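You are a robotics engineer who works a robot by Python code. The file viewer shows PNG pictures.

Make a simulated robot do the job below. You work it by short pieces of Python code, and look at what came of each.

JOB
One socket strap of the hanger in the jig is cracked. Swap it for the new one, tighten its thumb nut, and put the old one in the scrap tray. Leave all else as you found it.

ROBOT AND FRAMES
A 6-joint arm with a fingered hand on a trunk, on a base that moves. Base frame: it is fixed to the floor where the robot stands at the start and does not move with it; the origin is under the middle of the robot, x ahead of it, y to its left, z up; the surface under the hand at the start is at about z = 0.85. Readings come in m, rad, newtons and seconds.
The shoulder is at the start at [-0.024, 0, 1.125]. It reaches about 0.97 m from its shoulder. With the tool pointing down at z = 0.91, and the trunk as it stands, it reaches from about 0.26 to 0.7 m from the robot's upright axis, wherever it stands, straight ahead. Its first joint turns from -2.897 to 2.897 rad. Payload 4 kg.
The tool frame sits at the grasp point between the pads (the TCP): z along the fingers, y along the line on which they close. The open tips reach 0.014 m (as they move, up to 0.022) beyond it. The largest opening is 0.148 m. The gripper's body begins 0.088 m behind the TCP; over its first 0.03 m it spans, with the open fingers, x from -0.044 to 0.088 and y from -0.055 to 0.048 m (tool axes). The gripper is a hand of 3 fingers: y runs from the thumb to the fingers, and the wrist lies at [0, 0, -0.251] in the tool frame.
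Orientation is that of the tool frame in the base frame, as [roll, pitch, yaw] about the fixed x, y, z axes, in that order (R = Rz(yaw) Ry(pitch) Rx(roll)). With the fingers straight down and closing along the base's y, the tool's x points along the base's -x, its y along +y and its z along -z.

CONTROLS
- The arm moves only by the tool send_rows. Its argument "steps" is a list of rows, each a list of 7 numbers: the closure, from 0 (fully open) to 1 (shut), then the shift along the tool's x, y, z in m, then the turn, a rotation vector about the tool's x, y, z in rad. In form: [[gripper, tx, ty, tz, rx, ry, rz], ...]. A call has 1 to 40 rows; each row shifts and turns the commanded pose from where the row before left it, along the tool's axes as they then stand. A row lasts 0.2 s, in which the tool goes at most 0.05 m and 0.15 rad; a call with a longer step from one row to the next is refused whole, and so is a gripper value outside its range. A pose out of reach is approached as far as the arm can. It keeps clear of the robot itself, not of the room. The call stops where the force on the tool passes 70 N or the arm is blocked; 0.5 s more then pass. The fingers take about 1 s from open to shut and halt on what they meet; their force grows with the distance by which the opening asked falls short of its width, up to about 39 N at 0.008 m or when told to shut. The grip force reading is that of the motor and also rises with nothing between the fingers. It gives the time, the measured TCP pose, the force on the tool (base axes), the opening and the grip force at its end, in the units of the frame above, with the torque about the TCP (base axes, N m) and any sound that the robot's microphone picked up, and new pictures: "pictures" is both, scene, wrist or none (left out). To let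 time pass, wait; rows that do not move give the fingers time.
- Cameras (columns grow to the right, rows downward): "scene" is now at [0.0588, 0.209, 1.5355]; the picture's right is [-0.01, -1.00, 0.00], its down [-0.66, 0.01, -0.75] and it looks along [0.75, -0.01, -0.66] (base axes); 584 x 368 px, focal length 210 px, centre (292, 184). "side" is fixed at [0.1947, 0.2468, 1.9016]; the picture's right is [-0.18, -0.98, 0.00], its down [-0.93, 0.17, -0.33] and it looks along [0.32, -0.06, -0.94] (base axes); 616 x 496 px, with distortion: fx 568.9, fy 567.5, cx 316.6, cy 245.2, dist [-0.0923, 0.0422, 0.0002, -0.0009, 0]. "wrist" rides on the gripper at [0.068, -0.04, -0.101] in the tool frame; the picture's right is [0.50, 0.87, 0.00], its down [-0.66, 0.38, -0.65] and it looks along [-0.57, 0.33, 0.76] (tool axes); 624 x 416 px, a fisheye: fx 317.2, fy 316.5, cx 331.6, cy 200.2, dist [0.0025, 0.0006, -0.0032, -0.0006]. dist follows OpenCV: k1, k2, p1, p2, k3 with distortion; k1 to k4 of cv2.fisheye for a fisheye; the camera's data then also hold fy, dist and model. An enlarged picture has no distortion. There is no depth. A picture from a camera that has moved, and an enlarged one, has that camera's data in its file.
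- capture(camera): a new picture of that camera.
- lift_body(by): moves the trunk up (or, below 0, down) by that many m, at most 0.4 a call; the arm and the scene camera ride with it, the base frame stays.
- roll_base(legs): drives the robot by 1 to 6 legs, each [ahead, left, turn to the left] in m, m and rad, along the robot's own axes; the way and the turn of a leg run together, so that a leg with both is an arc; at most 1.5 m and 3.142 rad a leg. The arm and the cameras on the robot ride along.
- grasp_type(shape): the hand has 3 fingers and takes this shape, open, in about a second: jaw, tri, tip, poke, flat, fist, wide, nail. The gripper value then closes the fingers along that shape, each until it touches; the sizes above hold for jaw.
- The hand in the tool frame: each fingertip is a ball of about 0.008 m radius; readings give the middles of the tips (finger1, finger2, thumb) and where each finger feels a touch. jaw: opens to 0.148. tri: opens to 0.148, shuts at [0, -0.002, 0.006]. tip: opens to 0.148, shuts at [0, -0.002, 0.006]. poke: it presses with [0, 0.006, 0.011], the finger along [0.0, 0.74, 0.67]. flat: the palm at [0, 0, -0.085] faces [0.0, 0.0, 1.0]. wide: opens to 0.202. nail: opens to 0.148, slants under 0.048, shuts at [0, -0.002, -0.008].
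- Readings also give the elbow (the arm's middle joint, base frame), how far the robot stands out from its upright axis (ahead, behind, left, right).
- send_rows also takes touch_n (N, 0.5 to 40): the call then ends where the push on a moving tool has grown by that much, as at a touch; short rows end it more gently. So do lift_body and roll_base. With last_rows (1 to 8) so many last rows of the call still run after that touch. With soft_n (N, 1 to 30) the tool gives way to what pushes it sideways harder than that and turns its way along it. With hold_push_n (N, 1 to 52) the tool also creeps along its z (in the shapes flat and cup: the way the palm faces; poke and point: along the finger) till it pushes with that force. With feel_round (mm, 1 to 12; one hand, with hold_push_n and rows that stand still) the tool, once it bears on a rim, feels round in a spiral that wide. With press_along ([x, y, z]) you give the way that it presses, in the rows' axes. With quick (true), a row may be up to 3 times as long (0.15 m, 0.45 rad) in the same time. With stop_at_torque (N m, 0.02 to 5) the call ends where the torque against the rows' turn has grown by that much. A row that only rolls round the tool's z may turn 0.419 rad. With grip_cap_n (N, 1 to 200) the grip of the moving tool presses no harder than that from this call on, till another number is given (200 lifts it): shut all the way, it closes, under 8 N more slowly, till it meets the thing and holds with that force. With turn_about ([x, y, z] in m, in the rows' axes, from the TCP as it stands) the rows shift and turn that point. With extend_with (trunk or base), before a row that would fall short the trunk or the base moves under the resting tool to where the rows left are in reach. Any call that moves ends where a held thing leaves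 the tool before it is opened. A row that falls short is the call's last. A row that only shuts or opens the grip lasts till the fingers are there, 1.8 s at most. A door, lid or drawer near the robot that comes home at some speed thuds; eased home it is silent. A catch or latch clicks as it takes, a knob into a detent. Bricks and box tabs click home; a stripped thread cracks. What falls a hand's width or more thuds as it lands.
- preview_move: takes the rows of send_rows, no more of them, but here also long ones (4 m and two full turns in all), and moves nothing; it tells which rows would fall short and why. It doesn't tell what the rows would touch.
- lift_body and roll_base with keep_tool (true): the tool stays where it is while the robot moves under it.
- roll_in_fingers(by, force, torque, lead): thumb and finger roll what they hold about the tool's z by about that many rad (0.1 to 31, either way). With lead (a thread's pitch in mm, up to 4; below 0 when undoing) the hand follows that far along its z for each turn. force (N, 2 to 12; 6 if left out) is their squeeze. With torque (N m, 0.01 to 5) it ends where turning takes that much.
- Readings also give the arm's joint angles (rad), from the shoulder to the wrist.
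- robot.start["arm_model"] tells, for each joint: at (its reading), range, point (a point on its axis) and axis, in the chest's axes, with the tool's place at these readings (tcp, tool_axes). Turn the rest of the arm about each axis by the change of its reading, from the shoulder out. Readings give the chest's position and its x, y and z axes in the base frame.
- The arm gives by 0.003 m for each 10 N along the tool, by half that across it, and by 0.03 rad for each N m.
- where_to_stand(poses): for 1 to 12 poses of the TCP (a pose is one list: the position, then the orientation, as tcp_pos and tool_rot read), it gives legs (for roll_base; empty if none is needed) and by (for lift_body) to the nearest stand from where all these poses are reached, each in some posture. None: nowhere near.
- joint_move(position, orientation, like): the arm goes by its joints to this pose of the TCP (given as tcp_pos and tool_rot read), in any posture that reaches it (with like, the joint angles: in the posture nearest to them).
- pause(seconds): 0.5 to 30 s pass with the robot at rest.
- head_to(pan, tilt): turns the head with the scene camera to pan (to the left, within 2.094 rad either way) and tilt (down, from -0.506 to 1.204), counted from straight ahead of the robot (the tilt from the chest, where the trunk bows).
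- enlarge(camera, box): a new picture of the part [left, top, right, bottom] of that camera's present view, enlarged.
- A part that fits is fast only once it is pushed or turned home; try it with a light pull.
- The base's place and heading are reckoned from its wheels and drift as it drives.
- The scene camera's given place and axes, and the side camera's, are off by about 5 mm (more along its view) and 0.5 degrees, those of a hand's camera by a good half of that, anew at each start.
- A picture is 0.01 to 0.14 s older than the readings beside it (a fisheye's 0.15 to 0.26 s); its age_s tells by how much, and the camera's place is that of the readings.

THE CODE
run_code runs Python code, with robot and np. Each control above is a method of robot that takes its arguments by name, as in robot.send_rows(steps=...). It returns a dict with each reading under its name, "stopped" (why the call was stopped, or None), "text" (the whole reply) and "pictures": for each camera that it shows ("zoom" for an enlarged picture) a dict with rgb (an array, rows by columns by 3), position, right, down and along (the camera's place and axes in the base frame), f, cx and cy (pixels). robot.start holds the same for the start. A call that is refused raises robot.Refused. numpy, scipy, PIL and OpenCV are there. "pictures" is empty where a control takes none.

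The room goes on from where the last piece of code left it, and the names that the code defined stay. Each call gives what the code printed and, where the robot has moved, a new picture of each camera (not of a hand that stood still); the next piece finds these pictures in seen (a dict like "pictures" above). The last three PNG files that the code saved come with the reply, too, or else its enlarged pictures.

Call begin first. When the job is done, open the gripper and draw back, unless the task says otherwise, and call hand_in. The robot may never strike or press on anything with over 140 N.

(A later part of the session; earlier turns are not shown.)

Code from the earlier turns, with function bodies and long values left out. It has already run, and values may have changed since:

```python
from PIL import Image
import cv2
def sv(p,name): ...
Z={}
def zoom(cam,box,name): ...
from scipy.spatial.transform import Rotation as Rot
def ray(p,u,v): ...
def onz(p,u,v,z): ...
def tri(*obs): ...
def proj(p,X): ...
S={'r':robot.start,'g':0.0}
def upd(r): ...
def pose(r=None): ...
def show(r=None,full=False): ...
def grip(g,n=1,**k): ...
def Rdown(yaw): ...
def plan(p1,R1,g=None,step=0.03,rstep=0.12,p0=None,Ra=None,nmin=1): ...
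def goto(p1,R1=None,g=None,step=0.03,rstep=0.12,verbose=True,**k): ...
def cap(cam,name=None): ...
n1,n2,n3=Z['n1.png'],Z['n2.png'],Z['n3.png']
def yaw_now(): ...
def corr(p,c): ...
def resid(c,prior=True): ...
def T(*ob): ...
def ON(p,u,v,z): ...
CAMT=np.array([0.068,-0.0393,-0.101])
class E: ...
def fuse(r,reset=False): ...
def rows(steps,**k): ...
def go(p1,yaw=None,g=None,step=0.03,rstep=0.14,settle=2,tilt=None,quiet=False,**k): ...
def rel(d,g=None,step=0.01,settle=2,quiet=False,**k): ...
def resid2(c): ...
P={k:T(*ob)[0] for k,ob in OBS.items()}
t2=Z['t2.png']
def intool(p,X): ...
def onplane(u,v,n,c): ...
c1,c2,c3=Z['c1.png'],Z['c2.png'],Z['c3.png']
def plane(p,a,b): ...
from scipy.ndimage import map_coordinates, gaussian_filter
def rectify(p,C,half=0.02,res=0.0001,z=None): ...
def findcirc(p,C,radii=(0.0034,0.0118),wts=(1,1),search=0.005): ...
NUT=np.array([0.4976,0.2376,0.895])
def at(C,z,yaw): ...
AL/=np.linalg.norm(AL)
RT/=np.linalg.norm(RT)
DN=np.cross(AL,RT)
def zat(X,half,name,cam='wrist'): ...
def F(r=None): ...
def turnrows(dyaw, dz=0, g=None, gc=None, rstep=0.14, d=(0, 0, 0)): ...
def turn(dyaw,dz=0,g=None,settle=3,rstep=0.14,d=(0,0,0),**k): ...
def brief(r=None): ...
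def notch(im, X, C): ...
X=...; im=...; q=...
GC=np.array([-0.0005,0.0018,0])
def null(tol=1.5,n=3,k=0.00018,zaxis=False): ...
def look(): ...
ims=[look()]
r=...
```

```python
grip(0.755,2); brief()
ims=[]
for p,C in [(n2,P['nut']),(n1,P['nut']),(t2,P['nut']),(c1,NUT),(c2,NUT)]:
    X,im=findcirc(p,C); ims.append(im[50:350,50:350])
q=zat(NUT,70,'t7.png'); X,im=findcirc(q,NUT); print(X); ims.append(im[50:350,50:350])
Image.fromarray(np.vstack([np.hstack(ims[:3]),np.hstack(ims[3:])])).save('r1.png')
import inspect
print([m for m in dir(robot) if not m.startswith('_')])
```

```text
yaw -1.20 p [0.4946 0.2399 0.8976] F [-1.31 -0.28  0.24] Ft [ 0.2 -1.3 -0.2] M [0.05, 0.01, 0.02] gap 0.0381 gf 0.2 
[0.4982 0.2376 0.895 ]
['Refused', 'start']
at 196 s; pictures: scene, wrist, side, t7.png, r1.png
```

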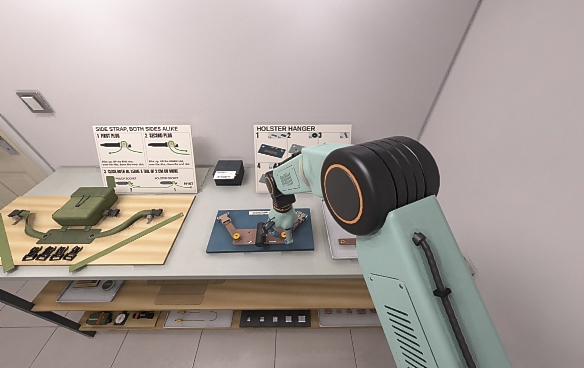

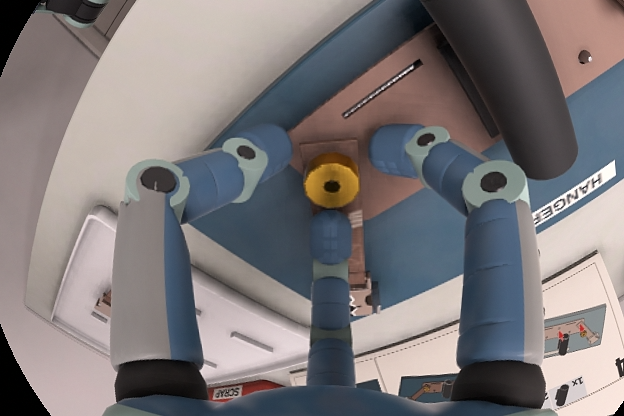

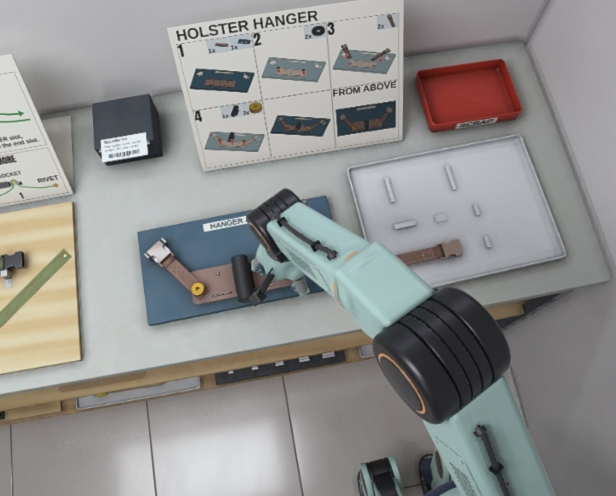

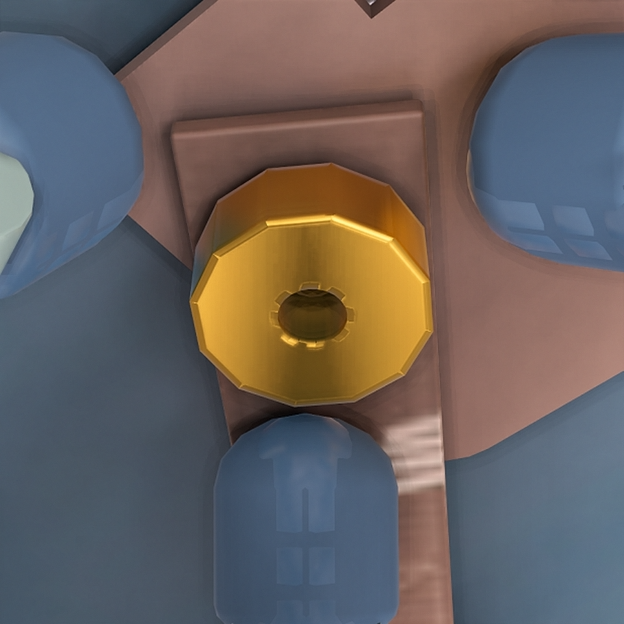

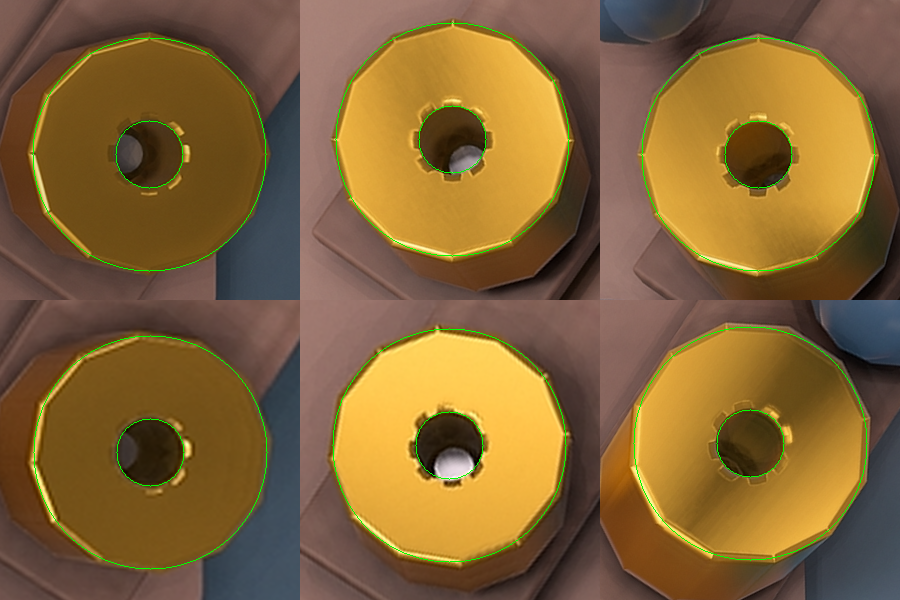

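```python
def nutang(im,X,C):
    n=im.shape[0]; i=(C[0]-X[0])/0.0001+n/2-0.5; j=(C[1]-X[1])/0.0001+n/2-0.5
    return i,j
NUT=np.array([0.4976,0.2374,0.895]); GC=np.array([-0.0005,0.001,0])
go(at(NUT,0.8973,-1.2),-1.2,step=0.002,quiet=True); ims=[look()]
grip(1.0,1,grip_cap_n=200); r=grip(1.0,4); brief(); print(r['fingertips'],r.get('touch'))
r=turn(0.5,stop_at_torque=0.7,settle=0,rstep=0.125); brief(); print(r['text'])
ims.append(look())
Image.fromarray(np.hstack(ims)).save('r1.png')
```

```text
nut [0.4986 0.2371 0.895 ] [-0.001   0.0018  0.0024] [[0.023, 0.0139, 0.0055], [-0.0224, 0.013, 0.0066], [0.0, -0.0258, 0.0061]]
yaw -1.20 p [0.4965 0.2374 0.8973] F [-0.16 -0.28  0.12] Ft [-0.2 -0.3 -0.1] M [0.1, 0.0, 0.01] gap 0.0199 gf 38.8 
[[0.0144, 0.0088, 0.0052], [-0.0137, 0.0074, 0.0044], [0.0, -0.014, 0.0041]] [[0.0116, 0.0058, 0.0065], [-0.0096, 0.0065, 0.0042], [0.0007, -0.0102, 0.004]]
yaw -0.70 p [0.4965 0.2369 0.8972] F [-4.2  1.  -0.4] Ft [ 3.9 -1.9  0.4] M [0.04, 0.02, -0.2] gap 0.0199 gf 39.0 
time: 200.9
tcp_pos: [0.496, 0.2368, 0.8979]
tool_rot: [3.139, -0.005, 2.446]
wrist_force: [-4.2, 1.0, -0.4]
moment: [0.04, 0.02, -0.2]
finger_gap: 0.0199
grasp_force: 39.0
shape: tip
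fingertips: [[0.008, 0.0148, 0.0041], [-0.017, -0.0009, 0.0027], [-0.0005, -0.0127, 0.0031]]
touch: [[0.0065, 0.0109, 0.0051], [-0.0132, 0.0008, 0.0041], [-0.0014, -0.0084, 0.0032]]
joint angles: [-0.429, 0.679, 0.0, 1.532, -0.068, 0.81, -0.401]
elbow: [0.2496, 0.1076, 1.3577]
joints allow a turn about the tool's z of: [3.316, -2.618]
trunk travel left (down, up): [-0.275, 0.042]
robot x, y, heading: [0.0031, -0.0046, -0.002]
stands out: [0.555, 0.278, 0.336, 0.26]
chest position: [-0.055, 0.001, 1.1278]
chest axes: [[0.9913, 0.0001, -0.132], [-0.0001, 1.0, -0.0003], [0.132, 0.0003, 0.9913]]
head pan, tilt: [-0.012, 0.728]
   nut [0.5021 0.2372 0.895 ] [-0.0041  0.0039  0.0022] [[0.008, 0.0148, 0.0041], [-0.017, -0.0009, 0.0027], [-0.0005, -0.0127, 0.0031]]
at 201 s; pictures: scene, wrist, side, r1.png
```

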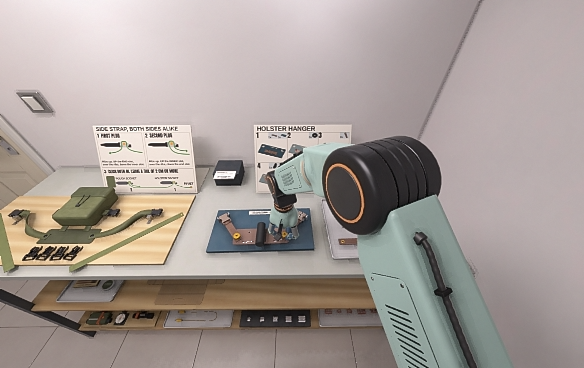

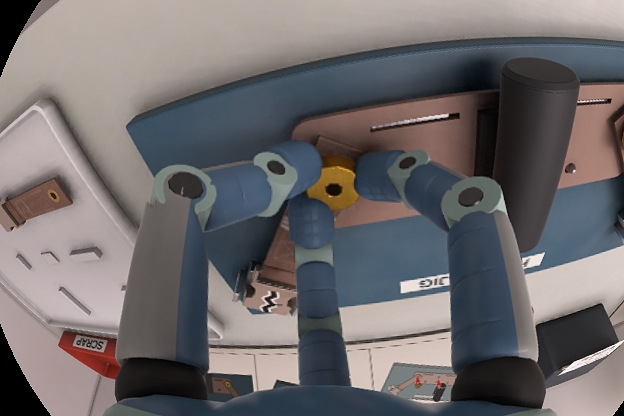

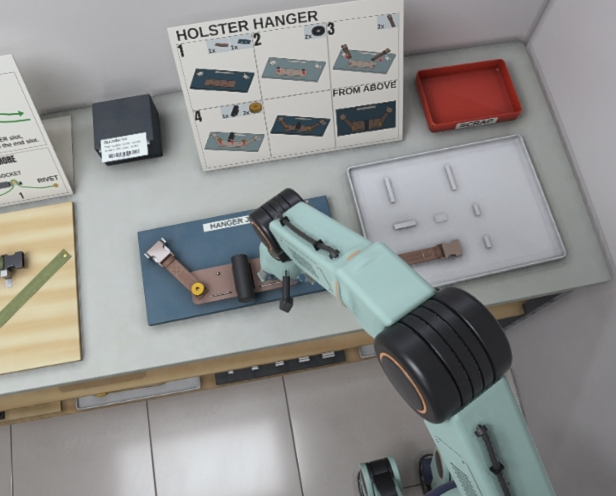

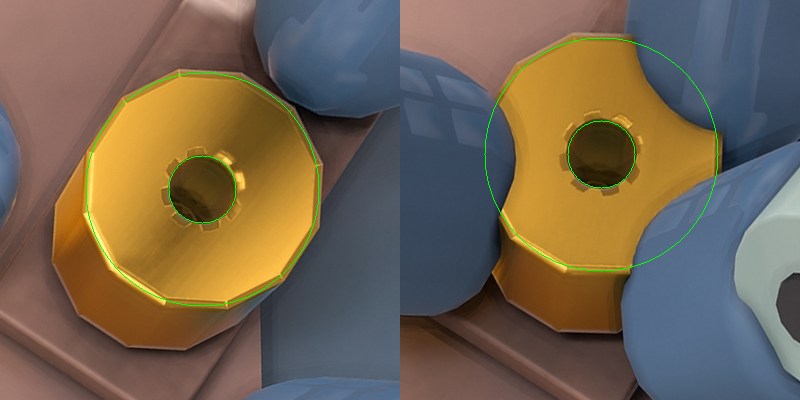

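```python
grip(0.755,2); brief(); ims=[look()]
rel([0,0,0.05],quiet=True)
pics=[]
for sh in ['jaw','tri']:
    r=upd(robot.grasp_type(shape=sh)); S['g']=0
    if sh=='jaw': ims.append(look())
    for g in [0.6,0.75,0.85]:
        r=grip(g); print(sh,g,r['finger_gap'],r['fingertips'])
    pics.append(cap('wrist')['rgb'])
Image.fromarray(np.hstack(ims)).save('r1.png'); Image.fromarray(np.hstack(pics)).save('r2.png')
```

```text
yaw -0.70 p [0.4964 0.2368 0.8972] F [-0.18  0.22 -0.12] Ft [0.3 0.1 0.1] M [0.0, -0.01, -0.02] gap 0.0372 gf 0.1 
   nut [0.5    0.2381 0.895 ] [-0.002   0.0033  0.0022] [[0.0226, 0.0126, 0.0057], [-0.0216, 0.0125, 0.0047], [0.0001, -0.0259, 0.0057]]
   nut [0.4988 0.2376 0.895 ] [-0.0014  0.002   0.0521] [[0.071, 0.0404, 0.0058], [-0.0692, 0.0396, 0.0064], [-0.0007, -0.0815, 0.0063]]
jaw 0.6 0.0577 [[0.0305, 0.0174, 0.0055], [-0.0301, 0.0183, 0.005], [0.0008, -0.0375, 0.0055]]
jaw 0.75 0.0355 [[0.0211, 0.0123, 0.0052], [-0.0207, 0.0114, 0.0042], [0.0006, -0.026, 0.0049]]
jaw 0.85 0.0195 [[0.0101, 0.0057, 0.0028], [-0.0097, 0.0065, 0.0023], [-0.0002, -0.0125, 0.0044]]
tri 0.6 0.0586 [[0.0308, 0.0181, 0.0057], [-0.0307, 0.0176, 0.0049], [-0.0002, -0.0366, 0.0052]]
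tri 0.75 0.0351 [[0.0201, 0.0112, 0.0048], [-0.0203, 0.0125, 0.005], [-0.0008, -0.0253, 0.0058]]
tri 0.85 0.0214 [[0.0117, 0.0068, 0.0033], [-0.0101, 0.0065, 0.0032], [0.0006, -0.014, 0.0033]]
at 216 s; pictures: scene, wrist, side, r1.png, r2.png
```

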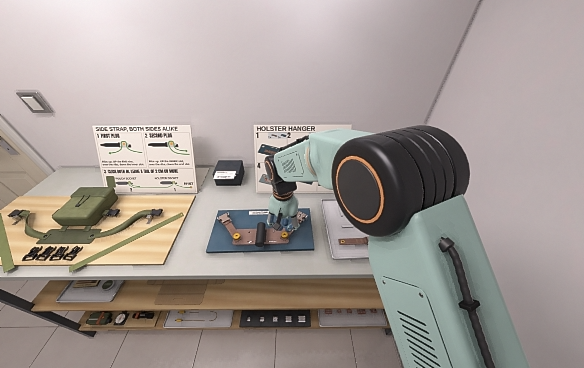

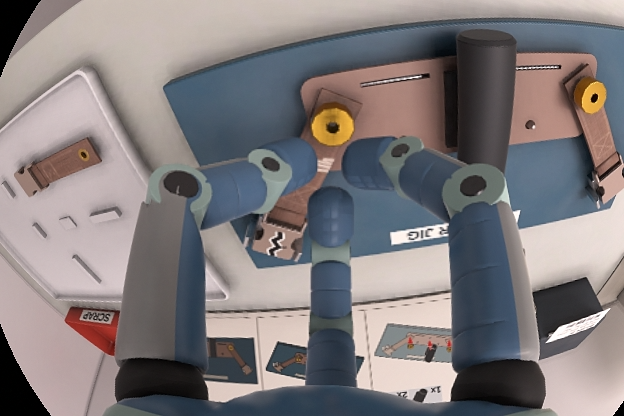

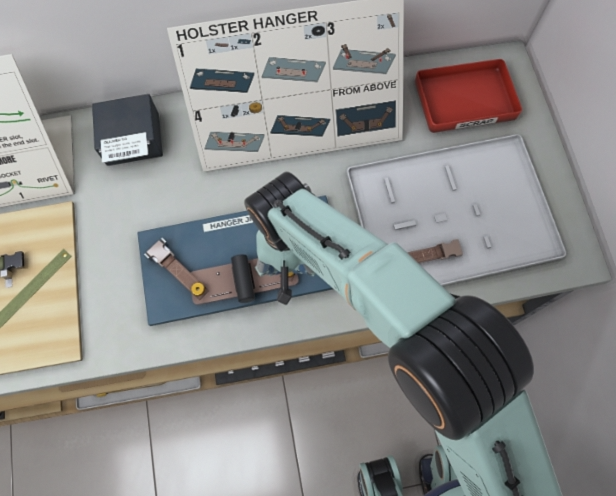

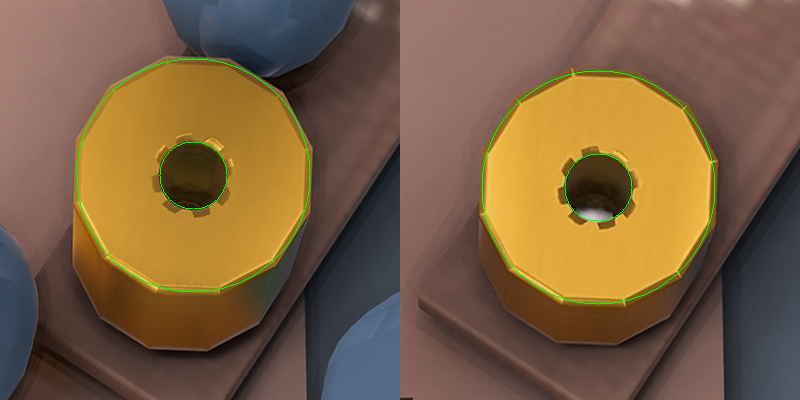

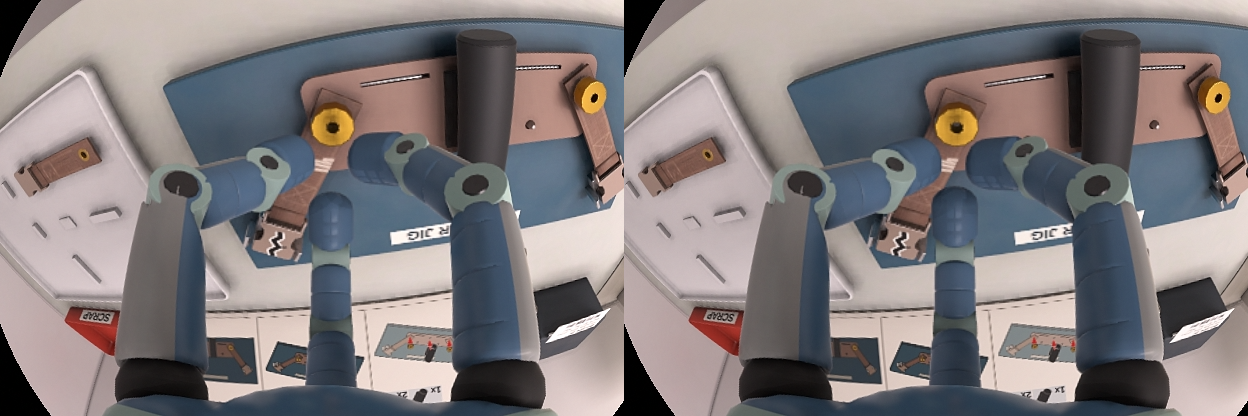

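```python
upd(robot.grasp_type(shape='tip')); S['g']=0
NUT=np.array([0.4982,0.2374,0.895]); GC=np.array([0.0,0.001,0])
go(at(NUT,0.93,-1.2),-1.2,g=0.755,quiet=True)
go(at(NUT,0.8975,-1.2),-1.2,step=0.003,quiet=True,touch_n=4); ims=[look()]
def st():
    r=S['r']; tp=np.array(r['fingertips']); lag=[tp[0,:2]@[-0.5,0.866],tp[1,:2]@[-0.5,-0.866],tp[2,0]]; rad=[tp[0,:2]@[0.866,0.5],tp[1,:2]@[-0.866,0.5],-tp[2,1]]
    print('yaw %.2f z %.4f'%(yaw_now(),E.p[2]),'Ft',(E.R.T@F(r)).round(1),'Mz',r['moment'][2],'gap',r['finger_gap'],'gf',r['grasp_force'],'lag',(np.array(lag)*1e3).round(1),'rad',(np.array(rad)*1e3).round(1),r['stopped'] or '')
for g in [0.82,0.85,0.88]:
    grip(g,3); st()
    if S['r']['grasp_force']>20: break
for i in range(5):
    rows([[S['g'],-0.001,0,0,0,0,0]]+[[S['g'],0,0,0,0,0,0]]*3); st()
    if np.linalg.norm(F()[:2])>7: break
ims.append(look())
Image.fromarray(np.hstack(ims)).save('r1.png')
```

```text
nut [0.4989 0.2364 0.895 ] [-0.0013  0.0013  0.0026] [[0.0232, 0.0124, 0.006], [-0.0222, 0.0128, 0.0067], [0.0001, -0.0257, 0.0067]]
yaw -1.20 z 0.8976 Ft [-0.2 -0.   0.1] Mz 0.01 gap 0.0259 gf 0.1 lag [-0.7 -0.7 -0.1] rad [21.  21.6 21.4] 
yaw -1.20 z 0.8976 Ft [-0.4  0.1 -0.1] Mz -0.03 gap 0.0243 gf 12.5 lag [-1.1 -0.2 -0.1] rad [17.1 17.1 17.1] 
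yaw -1.20 z 0.8974 Ft [-0.2  0.   0. ] Mz 0.01 gap 0.0246 gf 32.9 lag [-1.1  0.6 -0.7] rad [17.1 15.2 16.3] 
yaw -1.20 z 0.8974 Ft [1.2 0.8 0.2] Mz -0.03 gap 0.0243 gf 32.7 lag [-1.1  0.6 -0.7] rad [17.1 15.2 16.3] 
yaw -1.20 z 0.8974 Ft [ 3.5  2.5 -0.1] Mz -0.04 gap 0.0245 gf 32.5 lag [-1.1 -0.1  0. ] rad [17.1 15.5 15.3] 
yaw -1.20 z 0.8974 Ft [4.3 1.8 0.4] Mz -0.08 gap 0.0245 gf 32.6 lag [-1.1 -1.   0. ] rad [17.1 14.9 15.3] 
yaw -1.20 z 0.8974 Ft [ 7.2  1.3 -0.2] Mz -0.08 gap 0.0245 gf 32.4 lag [-1.1 -1.   0. ] rad [17.1 14.9 15.3] 
   nut [0.4992 0.2354 0.895 ] [0.001  0.0011 0.0024] [[0.0154, 0.0076, 0.0047], [-0.0124, 0.0083, 0.0042], [0.0, -0.0153, 0.0026]]
at 228 s; pictures: scene, wrist, side, r1.png
```

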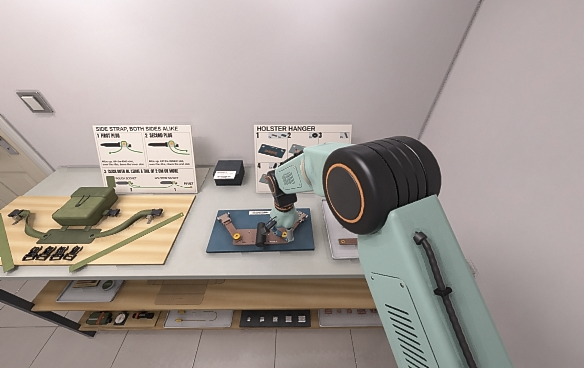

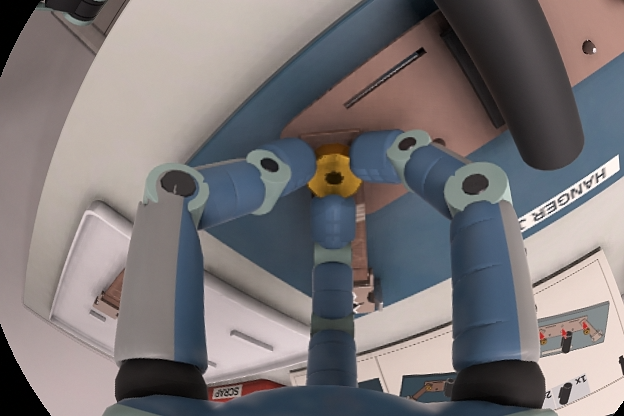

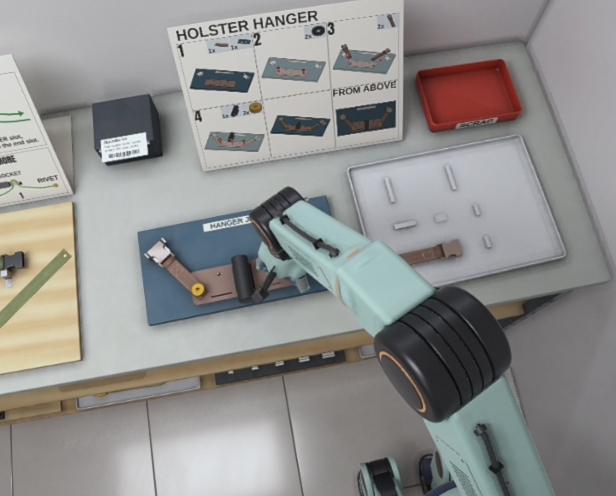

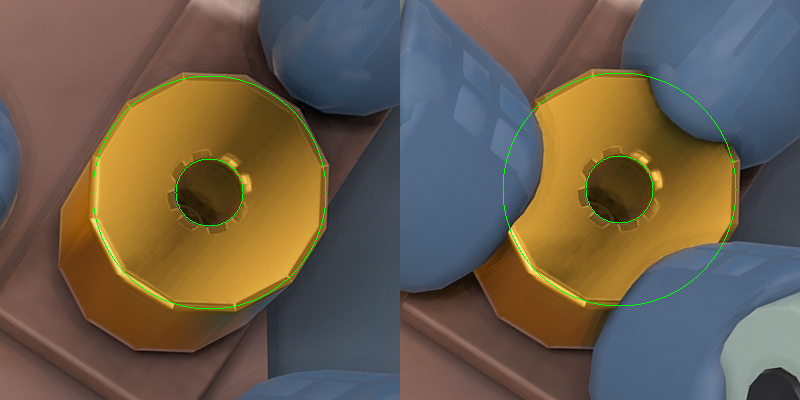

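```python
def lags():
    tp=np.array(S['r']['fingertips']); return np.array([tp[0,:2]@[-0.5,0.866],tp[1,:2]@[-0.5,-0.866],tp[2,0]])*1e3
ims=[]
for i in range(9):
    ft=E.R.T@F(); d=np.array([(ft[0]-7.5)*0.0004,ft[1]*0.0002,0]); d=np.clip(d,-0.001,0.001)
    r=turn(0.07,d=E.R@d); st()
    if i%3==2: ims.append(look())
    if np.abs(lags()).max()>7.5 or np.linalg.norm(F()[:2])>12: break
ims.append(look())
Image.fromarray(np.hstack(ims)).save('r1.png')
```

```text
yaw -1.13 z 0.8973 Ft [7.9 1.4 0.2] Mz -0.14 gap 0.0246 gf 32.3 lag [ 0.2 -1.   0. ] rad [17.1 14.9 15.3] 
yaw -1.06 z 0.8973 Ft [ 6.3  0.9 -0.1] Mz -0.15 gap 0.0245 gf 31.8 lag [1.4 0.3 0. ] rad [18.4 14.6 15.3] 
estimate reset, off by [-0.0002  0.004   0.0006]
yaw -1.00 z 0.8979 Ft [11.5  5.4 -0.4] Mz -0.04 gap 0.0226 gf 23.6 lag [  0.1 -15.4  -0.1] rad [15.6  1.6 16.8] 
   nut [0.4998 0.2374 0.895 ] [-0.001   0.0001  0.0029] [[0.0134, 0.0079, 0.0038], [0.0063, 0.0141, -0.003], [-0.0001, -0.0168, 0.004]]
   nut [0.4998 0.2374 0.895 ] [-0.001   0.0001  0.0029] [[0.0134, 0.0079, 0.0038], [0.0063, 0.0141, -0.003], [-0.0001, -0.0168, 0.004]]
at 232 s; pictures: scene, wrist, side, r1.png
```

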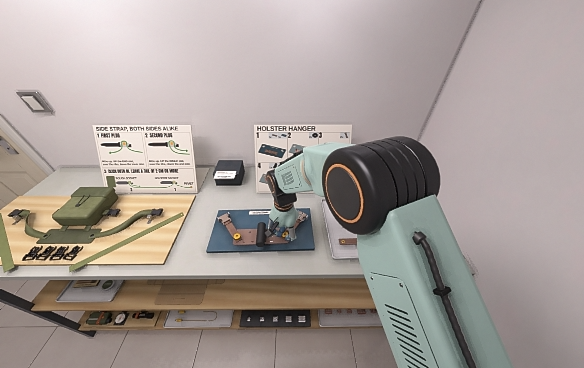

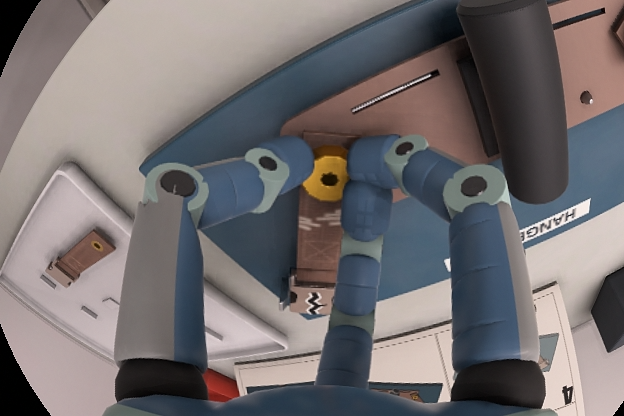

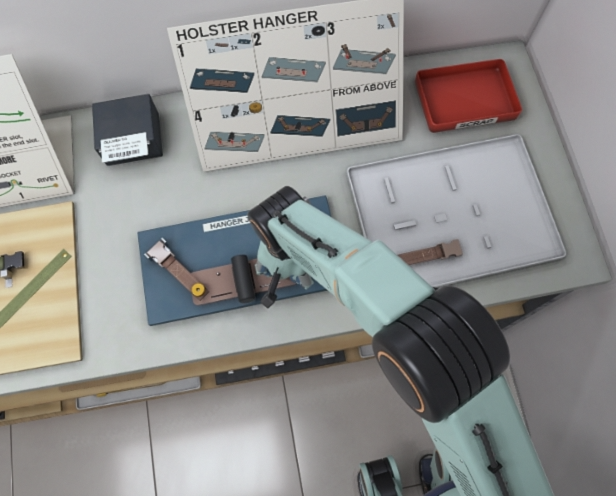

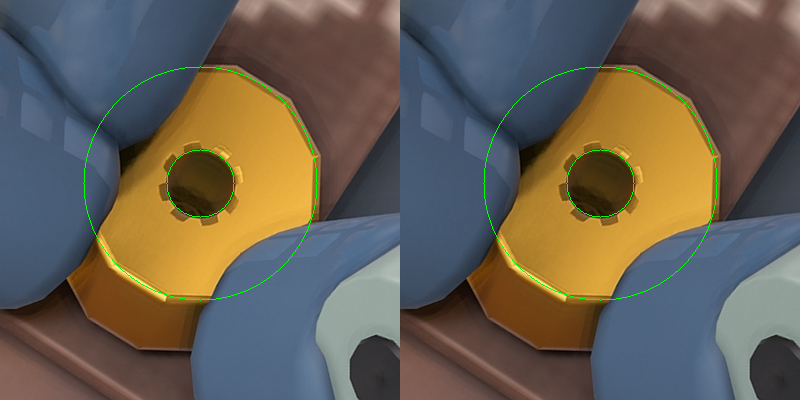

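```python
grip(0.755,3); st(); fuse(S['r'],True); ims=[look()]
go(at(NUT,0.898,-1.1),-1.1,step=0.002,quiet=True); ims.append(look()); st()
r=rel([0,0,-0.008],step=0.0005,settle=0,touch_n=3); print(r['text'])
ims.append(look())
Image.fromarray(np.hstack(ims)).save('r1.png')
```

```text
yaw -1.00 z 0.8981 Ft [ 1.6  0.9 -1.4] Mz -0.01 gap 0.0381 gf 0.1 lag [-0.1 -0.4 -0.6] rad [27.1 26.5 25.8] 
   nut [0.4985 0.2364 0.895 ] [-0.0025 -0.0016  0.0033] [[0.0235, 0.0135, 0.0052], [-0.0227, 0.0136, 0.0061], [-0.0006, -0.0258, 0.0063]]
estimate reset, off by [ 0.0015 -0.0059  0.0005]
   nut [0.5002 0.2371 0.895 ] [0.0048 0.0041 0.0034] [[0.0235, 0.0135, 0.0052], [-0.0218, 0.0131, 0.0062], [-0.0006, -0.0258, 0.0063]]
yaw -1.09 z 0.8985 Ft [ 0.4  0.6 -1.5] Mz 0.0 gap 0.0376 gf 0.2 lag [-0.1 -0.4 -0.6] rad [27.1 25.4 25.8] 
t 237.6 stop stopped in row 6: the force on the tool changed by as much as was asked; the commanded pose now lies on the row's line, as far along as the tool got pos [0.499, 0.231, 0.8982] rot [-3.141, 0.007, 2.055] F [0.7, 0.3, 2.3] M [-0.01, -0.05, 0.0] gap 0.038 gf 0.0
   est [0.4988 0.2312 0.8986]
time: 237.6
tcp_pos: [0.499, 0.231, 0.8982]
tool_rot: [-3.141, 0.007, 2.055]
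wrist_force: [0.7, 0.3, 2.3]
moment: [-0.01, -0.05, 0.0]
finger_gap: 0.038
grasp_force: 0.0
shape: tip
fingertips: [[0.0235, 0.0135, 0.0052], [-0.023, 0.0136, 0.0061], [-0.0006, -0.0258, 0.0063]]
touch: [-, [-0.0204, 0.0142, 0.016], -]
joint angles: [-0.424, 0.679, 0.0, 1.532, -0.086, 0.812, -0.005]
elbow: [0.2507, 0.1062, 1.3608]
joints allow a turn about the tool's z of: [2.967, -2.967]
trunk travel left (down, up): [-0.275, 0.042]
robot x, y, heading: [0.0032, -0.0046, -0.002]
stands out: [0.559, 0.278, 0.335, 0.26]
chest position: [-0.0552, -0.001, 1.1301]
chest axes: [[0.9912, 0.0, -0.1321], [0.0, 1.0, 0.0001], [0.1321, -0.0001, 0.9912]]
head pan, tilt: [-0.012, 0.728]
stopped in row 6: the force on the tool changed by as much as was asked; the commanded pose now lies on the row's line, as far along as the tool got
   nut [0.5004 0.2369 0.895 ] [0.0044 0.0041 0.0035] [[0.0235, 0.0135, 0.0052], [-0.023, 0.0136, 0.0061], [-0.0006, -0.0258, 0.0063]]
at 238 s; pictures: scene, wrist, side, r1.png
```

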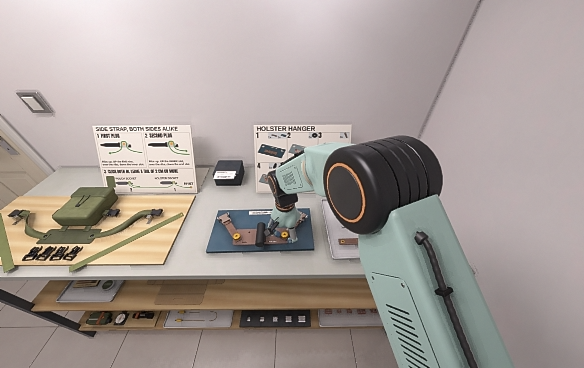

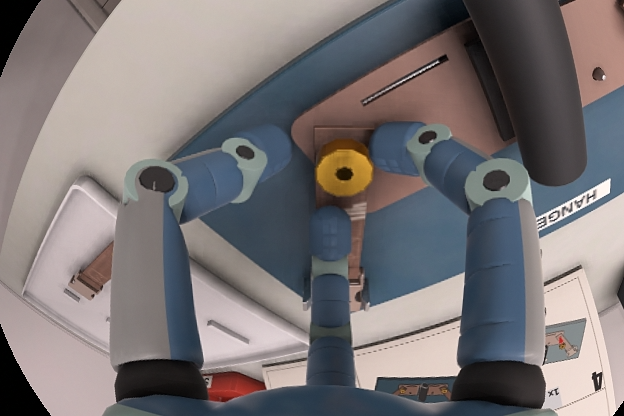

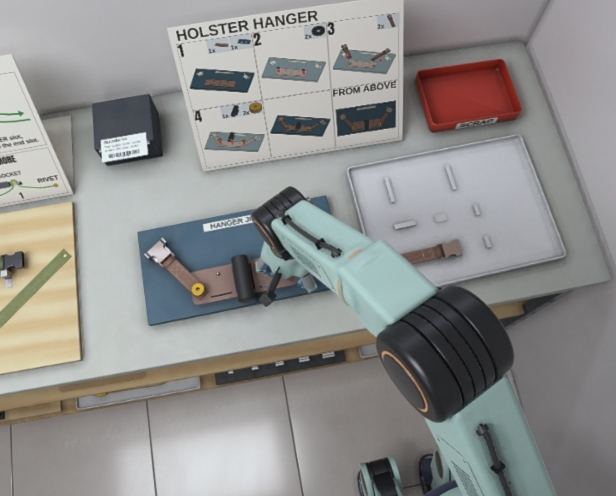

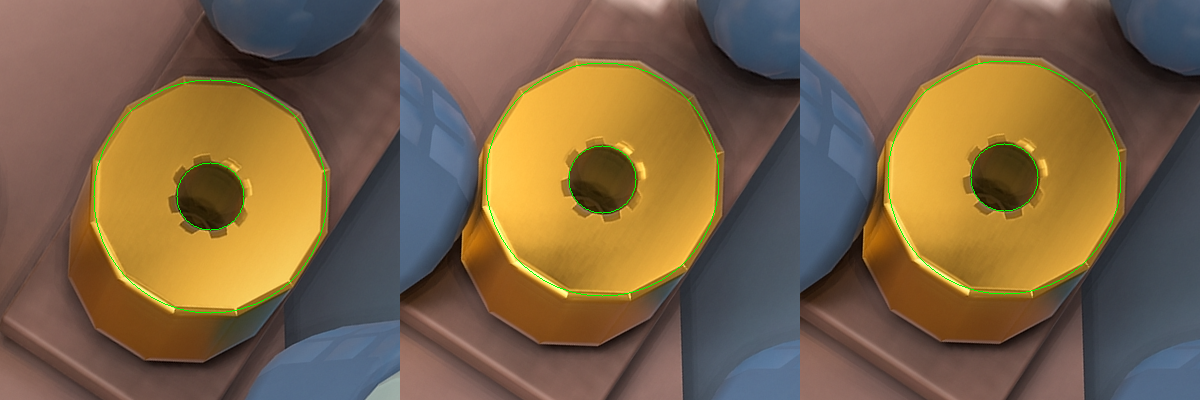

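```python
rel([0,0,0.04],quiet=True); fuse(S['r'],True)
upd(robot.grasp_type(shape='nail')); S['g']=0
NUT=np.array([0.4990,0.2370,0.895]); GC=np.array([0.0,0.001,0])
go(at(NUT,0.93,-1.1),-1.1,g=0.755,quiet=True)
go(at(NUT,0.90,-1.1),-1.1,quiet=True); ims=[look()]; st()
r=rel([0,0,-0.018],step=0.001,settle=0,touch_n=3); print(r['text'])
ims.append(look())
Image.fromarray(np.hstack(ims)).save('r1.png')
zoom('scene',[260,205,310,250],'a2.png')
```

```text
nut [0.4992 0.2367 0.895 ] [-0.0003  0.0005  0.005 ] [[0.021, 0.0117, -0.0096], [-0.0209, 0.0121, -0.0089], [-0.0001, -0.0251, -0.0083]]
yaw -1.10 z 0.9000 Ft [-0.1  0.1  0. ] Mz -0.02 gap 0.035 gf 0.1 lag [-0.4 -0.  -0.1] rad [24.  24.1 25.1] 
t 246.8 stop None pos [0.4963, 0.2372, 0.8831] rot [3.137, -0.001, 2.037] F [0.1, -0.6, 1.3] M [-0.04, -0.01, -0.02] gap 0.0355 gf 0.1
   est [0.4982 0.2369 0.8822]
time: 246.8
tcp_pos: [0.4963, 0.2372, 0.8831]
tool_rot: [3.137, -0.001, 2.037]
wrist_force: [0.1, -0.6, 1.3]
moment: [-0.04, -0.01, -0.02]
finger_gap: 0.0355
grasp_force: 0.1
shape: nail
fingertips: [[0.0216, 0.0132, -0.008], [-0.0228, 0.013, -0.0081], [0.0005, -0.0259, -0.008]]
touch: [-, [-0.0199, 0.0091, 0.0008], -]
joint angles: [-0.429, 0.707, 0.0, 1.531, -0.075, 0.782, 0.014]
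elbow: [0.2522, 0.1137, 1.3498]
joints allow a turn about the tool's z of: [2.967, -2.967]
trunk travel left (down, up): [-0.275, 0.042]
robot x, y, heading: [0.0032, -0.0046, -0.002]
stands out: [0.567, 0.278, 0.336, 0.26]
chest position: [-0.0551, -0.0009, 1.1301]
chest axes: [[0.9912, 0.0, -0.1322], [0.0, 1.0, 0.0], [0.1322, 0.0, 0.9912]]
head pan, tilt: [-0.012, 0.728]
   nut [0.5    0.2367 0.895 ] [-0.001   0.0016 -0.0128] [[0.0216, 0.0132, -0.008], [-0.0228, 0.013, -0.0081], [0.0005, -0.0259, -0.008]]
a2.png {'position': array([0.0588, 0.2089, 1.5355]), 'right': array([-0.0116, -0.9999,  0.    ]), 'down': array([-0.6647,  0.0077, -0.7471]), 'along': array([ 0.7471, -0.0086, -0.6647]), 'f': 1720.7, 'cx': 349.2, 'cy': -171.7, 'age_s': 0.021} (368, 584, 3)
at 247 s; pictures: scene, wrist, side, r1.png, a2.png
```

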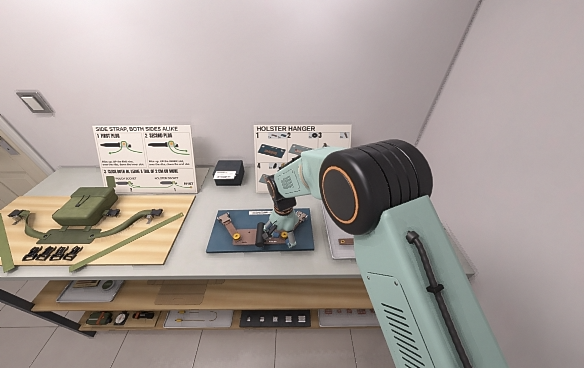

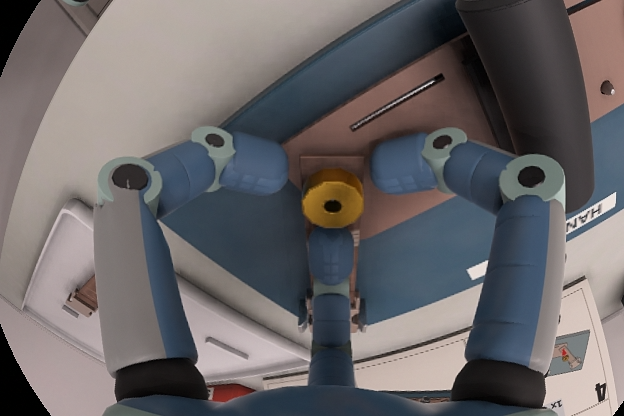

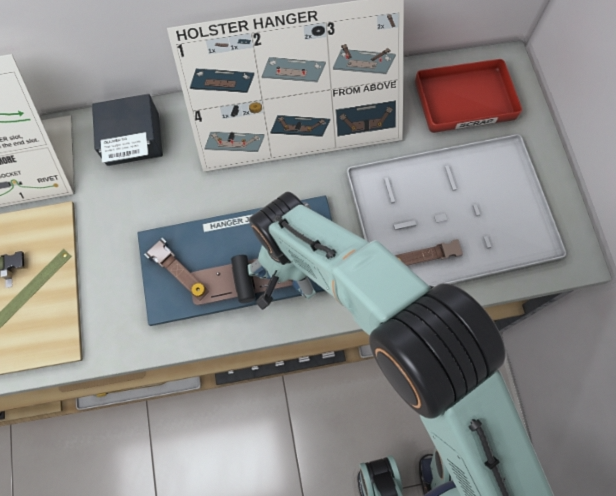

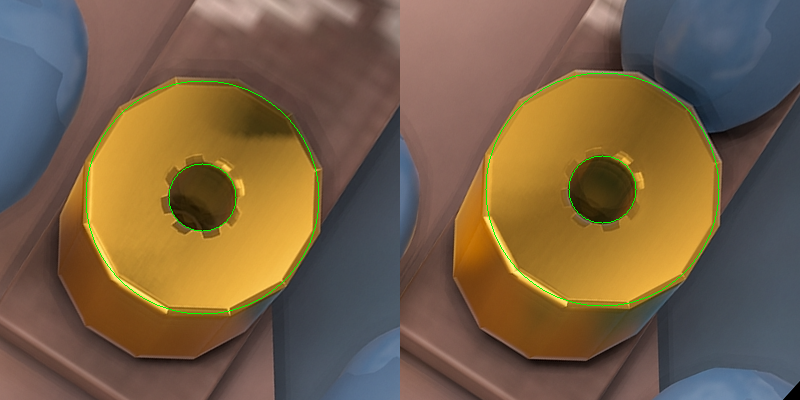

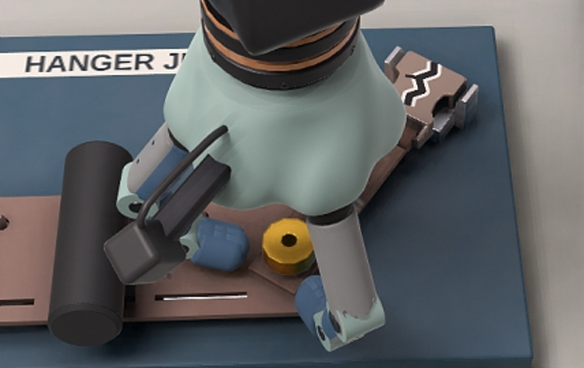

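```python
grip(1.0,1,grip_cap_n=15); r=grip(1.0,6); st(); print(r['fingertips'],r.get('touch'))
ims=[look()]
for i in range(10):
    ft=E.R.T@F(); d=np.array([(ft[0]-3)*0.0003,ft[1]*0.0002,0]); d=np.clip(d,-0.0007,0.0007)
    r=turn(0.08,d=E.R@d); st(); print('      ',np.array(r['fingertips'])[:,2])
    if i%4==3: ims.append(look())
    if np.abs(lags()).max()>7.5 or np.linalg.norm(F()[:2])>10: break
ims.append(look())
Image.fromarray(np.hstack(ims)).save('r1.png')
```

```text
yaw -1.11 z 0.8821 Ft [-1.1  2.3  0.1] Mz -0.11 gap 0.0213 gf 14.9 lag [ 2.1 -0.6 -0.1] rad [20.8 16.6 17.7] 
[[0.017, 0.0122, -0.0082], [-0.0141, 0.0088, -0.0089], [-0.0001, -0.0177, -0.0092]] [[0.0147, 0.0051, -0.0008], [-0.0092, 0.0062, -0.0087], [0.0007, -0.0122, -0.009]]
   nut [0.4989 0.2364 0.895 ] [-0.0008  0.0005 -0.0129] [[0.017, 0.0122, -0.0082], [-0.0141, 0.0088, -0.0089], [-0.0001, -0.0177, -0.0092]]
yaw -1.03 z 0.8822 Ft [1.2 2.8 0. ] Mz -0.2 gap 0.0213 gf 14.8 lag [ 2.1  1.9 -0.1] rad [20.8 15.7 17.7] 
       [-0.0082 -0.0089 -0.0092]
yaw -0.95 z 0.8821 Ft [ 2.2  2.5 -0.1] Mz -0.25 gap 0.0216 gf 14.5 lag [ 2.1 -0.7  0.8] rad [20.8 14.5 18.3] 
       [-0.0082 -0.01   -0.0088]
yaw -0.87 z 0.8822 Ft [ 2.8  3.7 -0.3] Mz -0.29 gap 0.0213 gf 14.5 lag [2.6 0.1 0.8] rad [20.3 14.5 18.3] 
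       [-0.0082 -0.0098 -0.0088]
yaw -0.79 z 0.8822 Ft [ 3.6  2.9 -0.1] Mz -0.38 gap 0.021 gf 15.6 lag [ 3.1  0.1 -0.3] rad [21.  14.5 18.9] 
       [-0.0078 -0.0098 -0.0091]
   nut [0.4995 0.2366 0.895 ] [ 0.0004 -0.0013 -0.0128] [[0.0166, 0.0132, -0.0078], [-0.0126, 0.0072, -0.0098], [-0.0003, -0.0189, -0.0091]]
yaw -0.72 z 0.8823 Ft [3.2 1.3 0. ] Mz -0.34 gap 0.0211 gf 15.3 lag [ 5.2  0.9 -0.3] rad [20.2 13.1 18.9] 
       [-0.0081 -0.0101 -0.0091]
yaw -0.63 z 0.8823 Ft [ 0.4  2.5 -0.2] Mz -0.14 gap 0.0208 gf 14.7 lag [ 4.9 -0.5 -0.3] rad [21.5 11.8 18.9] 
       [-0.0078 -0.0105 -0.0091]
yaw -0.55 z 0.8822 Ft [-0.   4.1 -0. ] Mz -0.21 gap 0.0207 gf 14.7 lag [ 4.9 -0.5 -0.3] rad [21.5 11.8 18.9] 
       [-0.0078 -0.0105 -0.0091]
yaw -0.47 z 0.8822 Ft [ 0.6  3.7 -0.3] Mz -0.21 gap 0.0201 gf 15.0 lag [ 5.  -1.4 -0.3] rad [20.5 11.  18.9] 
       [-0.0079 -0.0084 -0.0091]
   nut [0.4985 0.2374 0.895 ] [ 0.0039 -0.0029 -0.0128] [[0.0152, 0.0146, -0.0079], [-0.0088, 0.0067, -0.0084], [-0.0003, -0.0189, -0.0091]]
yaw -0.39 z 0.8822 Ft [1.2 3.6 0.1] Mz -0.25 gap 0.0196 gf 14.9 lag [ 6.1 -0.6 -0.3] rad [20.5 11.6 18.9] 
       [-0.0086 -0.0085 -0.0091]
yaw -0.31 z 0.8824 Ft [ 1.4  1.4 -0.1] Mz -0.03 gap 0.0183 gf 15.3 lag [ 6.3 -1.  -0.5] rad [16.9 11.  16.4] 
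       [-0.0102 -0.0108 -0.0089]
   nut [0.4999 0.2392 0.895 ] [ 0.0052 -0.001  -0.0126] [[0.0115, 0.0139, -0.0102], [-0.009, 0.0064, -0.0108], [-0.0005, -0.0164, -0.0089]]
at 259 s; pictures: scene, wrist, side, r1.png
```

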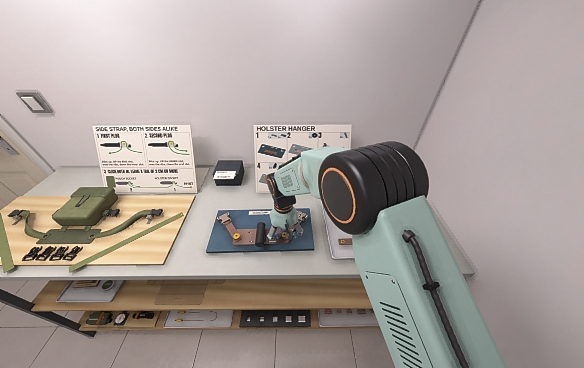

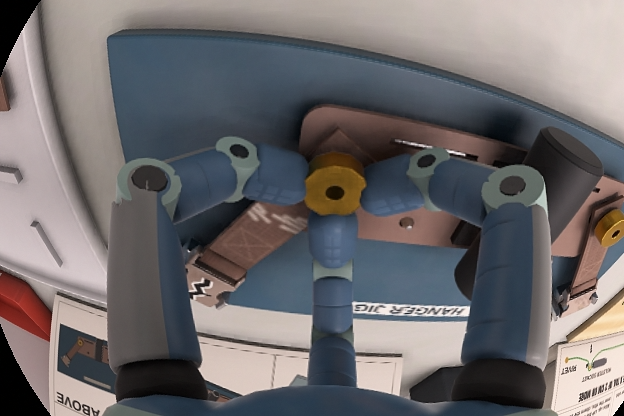

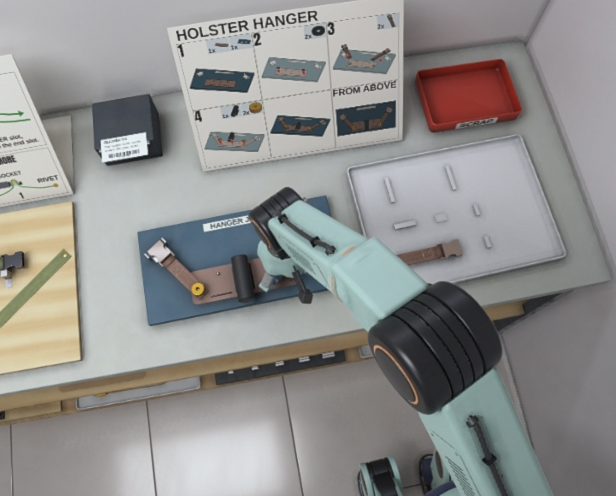

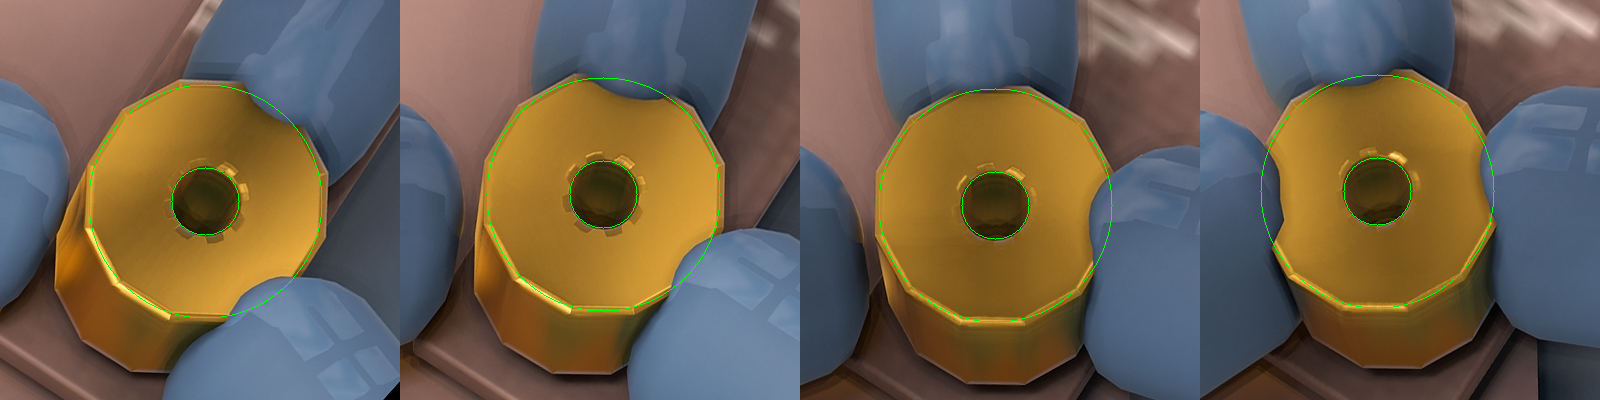

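```python
def findnut(p,C,search=0.007):
    X,_=findcirc(p,C,search=search)
    im,a=rectify(p,X,0.016); f=gaussian_filter(im.astype(float),(1.2,1.2,0)); gy,gx=np.gradient(f,axis=(0,1)); n=len(a); c=n/2-0.5
    G=np.sqrt(np.linalg.norm(gx,axis=-1)**2+np.linalg.norm(gy,axis=-1)**2)**0.5
    best=(-1,)
    t=np.linspace(0,1,8,endpoint=False)[None,:,None]
    for Rr in np.arange(116,125,1.0):
        for ang in np.arange(0,30,1.0):
            th=np.radians(ang+30*np.arange(13)); V=np.stack([-np.sin(th),np.cos(th)],-1)*Rr
            pts=(V[:-1,None]*(1-t)+V[1:,None]*t).reshape(-1,2)
            for di in (-2,0,2):
                for dj in (-2,0,2):
                    s=map_coordinates(G,[pts[:,0]+c+di,pts[:,1]+c+dj],order=1).mean()
                    if s>best[0]: best=(s,ang,Rr,di,dj)
    _,a12,Rr,di,dj=best
    th=np.radians(np.arange(0,360,1.0)); ring=sum(map_coordinates(G,[c-np.sin(th)*r_,c+np.cos(th)*r_],order=1) for r_ in (40,41,42,43))
    a8=np.degrees(np.angle((ring*np.exp(8j*th)).sum()))/8%45
    cands=a12+30*np.arange(3); ang=cands[np.argmin(np.abs((cands-a8+22.5)%45-22.5))]
    th=np.radians(a12+30*np.arange(12)); V=np.stack([np.cos(th)*Rr+c+dj,-np.sin(th)*Rr+c+di],-1)
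    for v in V: cv2.circle(im,(int(v[0]),int(v[1])),2,(0,255,0),-1)
    return X,ang,a8,Rr,im
def look(z=None):
    C=NUT.copy()
    if z: C[2]=z
    q=zat(C,70,None); X,ang,a8,Rr,im=findnut(q,C); S['X']=X; S['Xt']=intool(q,X); S['ang']=ang
    print('   nut',X,'tool',S['Xt'],'ang',ang,'notch %.0f'%a8,'R',Rr); return im
def centre(tol=0.0006,n=3):
    for i in range(n):
        im=look(); e=S['Xt']-GC; e[2]=0
        if np.linalg.norm(e)<tol: break
        d=E.R@e; d[2]=0; rel(d,step=0.003,quiet=True)
    return im
grip(0.755,3); st()
rel([0,0,0.003],quiet=True); fuse(S['r'],True)
GC=np.array([-0.0005,0.001,0])
ims=[centre()]
r=rel([0,0,0.8836-E.p[2]],step=0.001); st(); print(r.get('touch'))
grip(1.0,1,grip_cap_n=15); r=grip(1.0,6); st(); print(r['fingertips'],r.get('touch'))
ims.append(look())
Image.fromarray(np.hstack(ims)).save('r1.png')
```

```text
yaw -0.30 z 0.8825 Ft [ 0.2 -0.4  0.4] Mz 0.01 gap 0.0371 gf 0.1 lag [-0.5  1.2  0.7] rad [26.4 26.5 25.7] 
   nut [0.4995 0.2377 0.895 ] tool [ 0.0061 -0.0017 -0.0095] ang 14.0 notch 13 R 123.0
   nut [0.5   0.237 0.895] tool [-0.0016  0.0006 -0.0094] ang 14.0 notch 13 R 123.0
   nut [0.4995 0.2374 0.895 ] tool [-0.0002  0.0012 -0.0093] ang 14.0 notch 13 R 122.0
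t 264.3 stop None pos [0.4991, 0.2371, 0.8835] rot [3.137, 0.001, 2.837] F [0.3, -0.1, 0.6] M [0.02, 0.0, 0.0] gap 0.0371 gf 0.1
   est [0.499  0.2365 0.8835]
yaw -0.30 z 0.8835 Ft [-0.4  0.1  0.1] Mz 0.0 gap 0.0371 gf 0.1 lag [-0.5  1.2  0.7] rad [26.4 26.5 25.7] 
None
yaw -0.30 z 0.8834 Ft [0.2 1.3 0. ] Mz 0.02 gap 0.0191 gf 10.1 lag [ 0.1 -0.1 -0.1] rad [17.3 16.  17.6] 
[[0.0149, 0.0087, -0.0098], [-0.0138, 0.0081, -0.0098], [-0.0001, -0.0176, -0.0092]] [[0.012, 0.0053, -0.0092], [-0.0083, 0.0065, -0.0086], [0.0008, -0.0111, -0.0089]]
   nut [0.4996 0.2375 0.895 ] tool [-0.0004  0.0011 -0.0116] ang 14.0 notch 13 R 124.0
at 267 s; pictures: scene, wrist, side, r1.png
```

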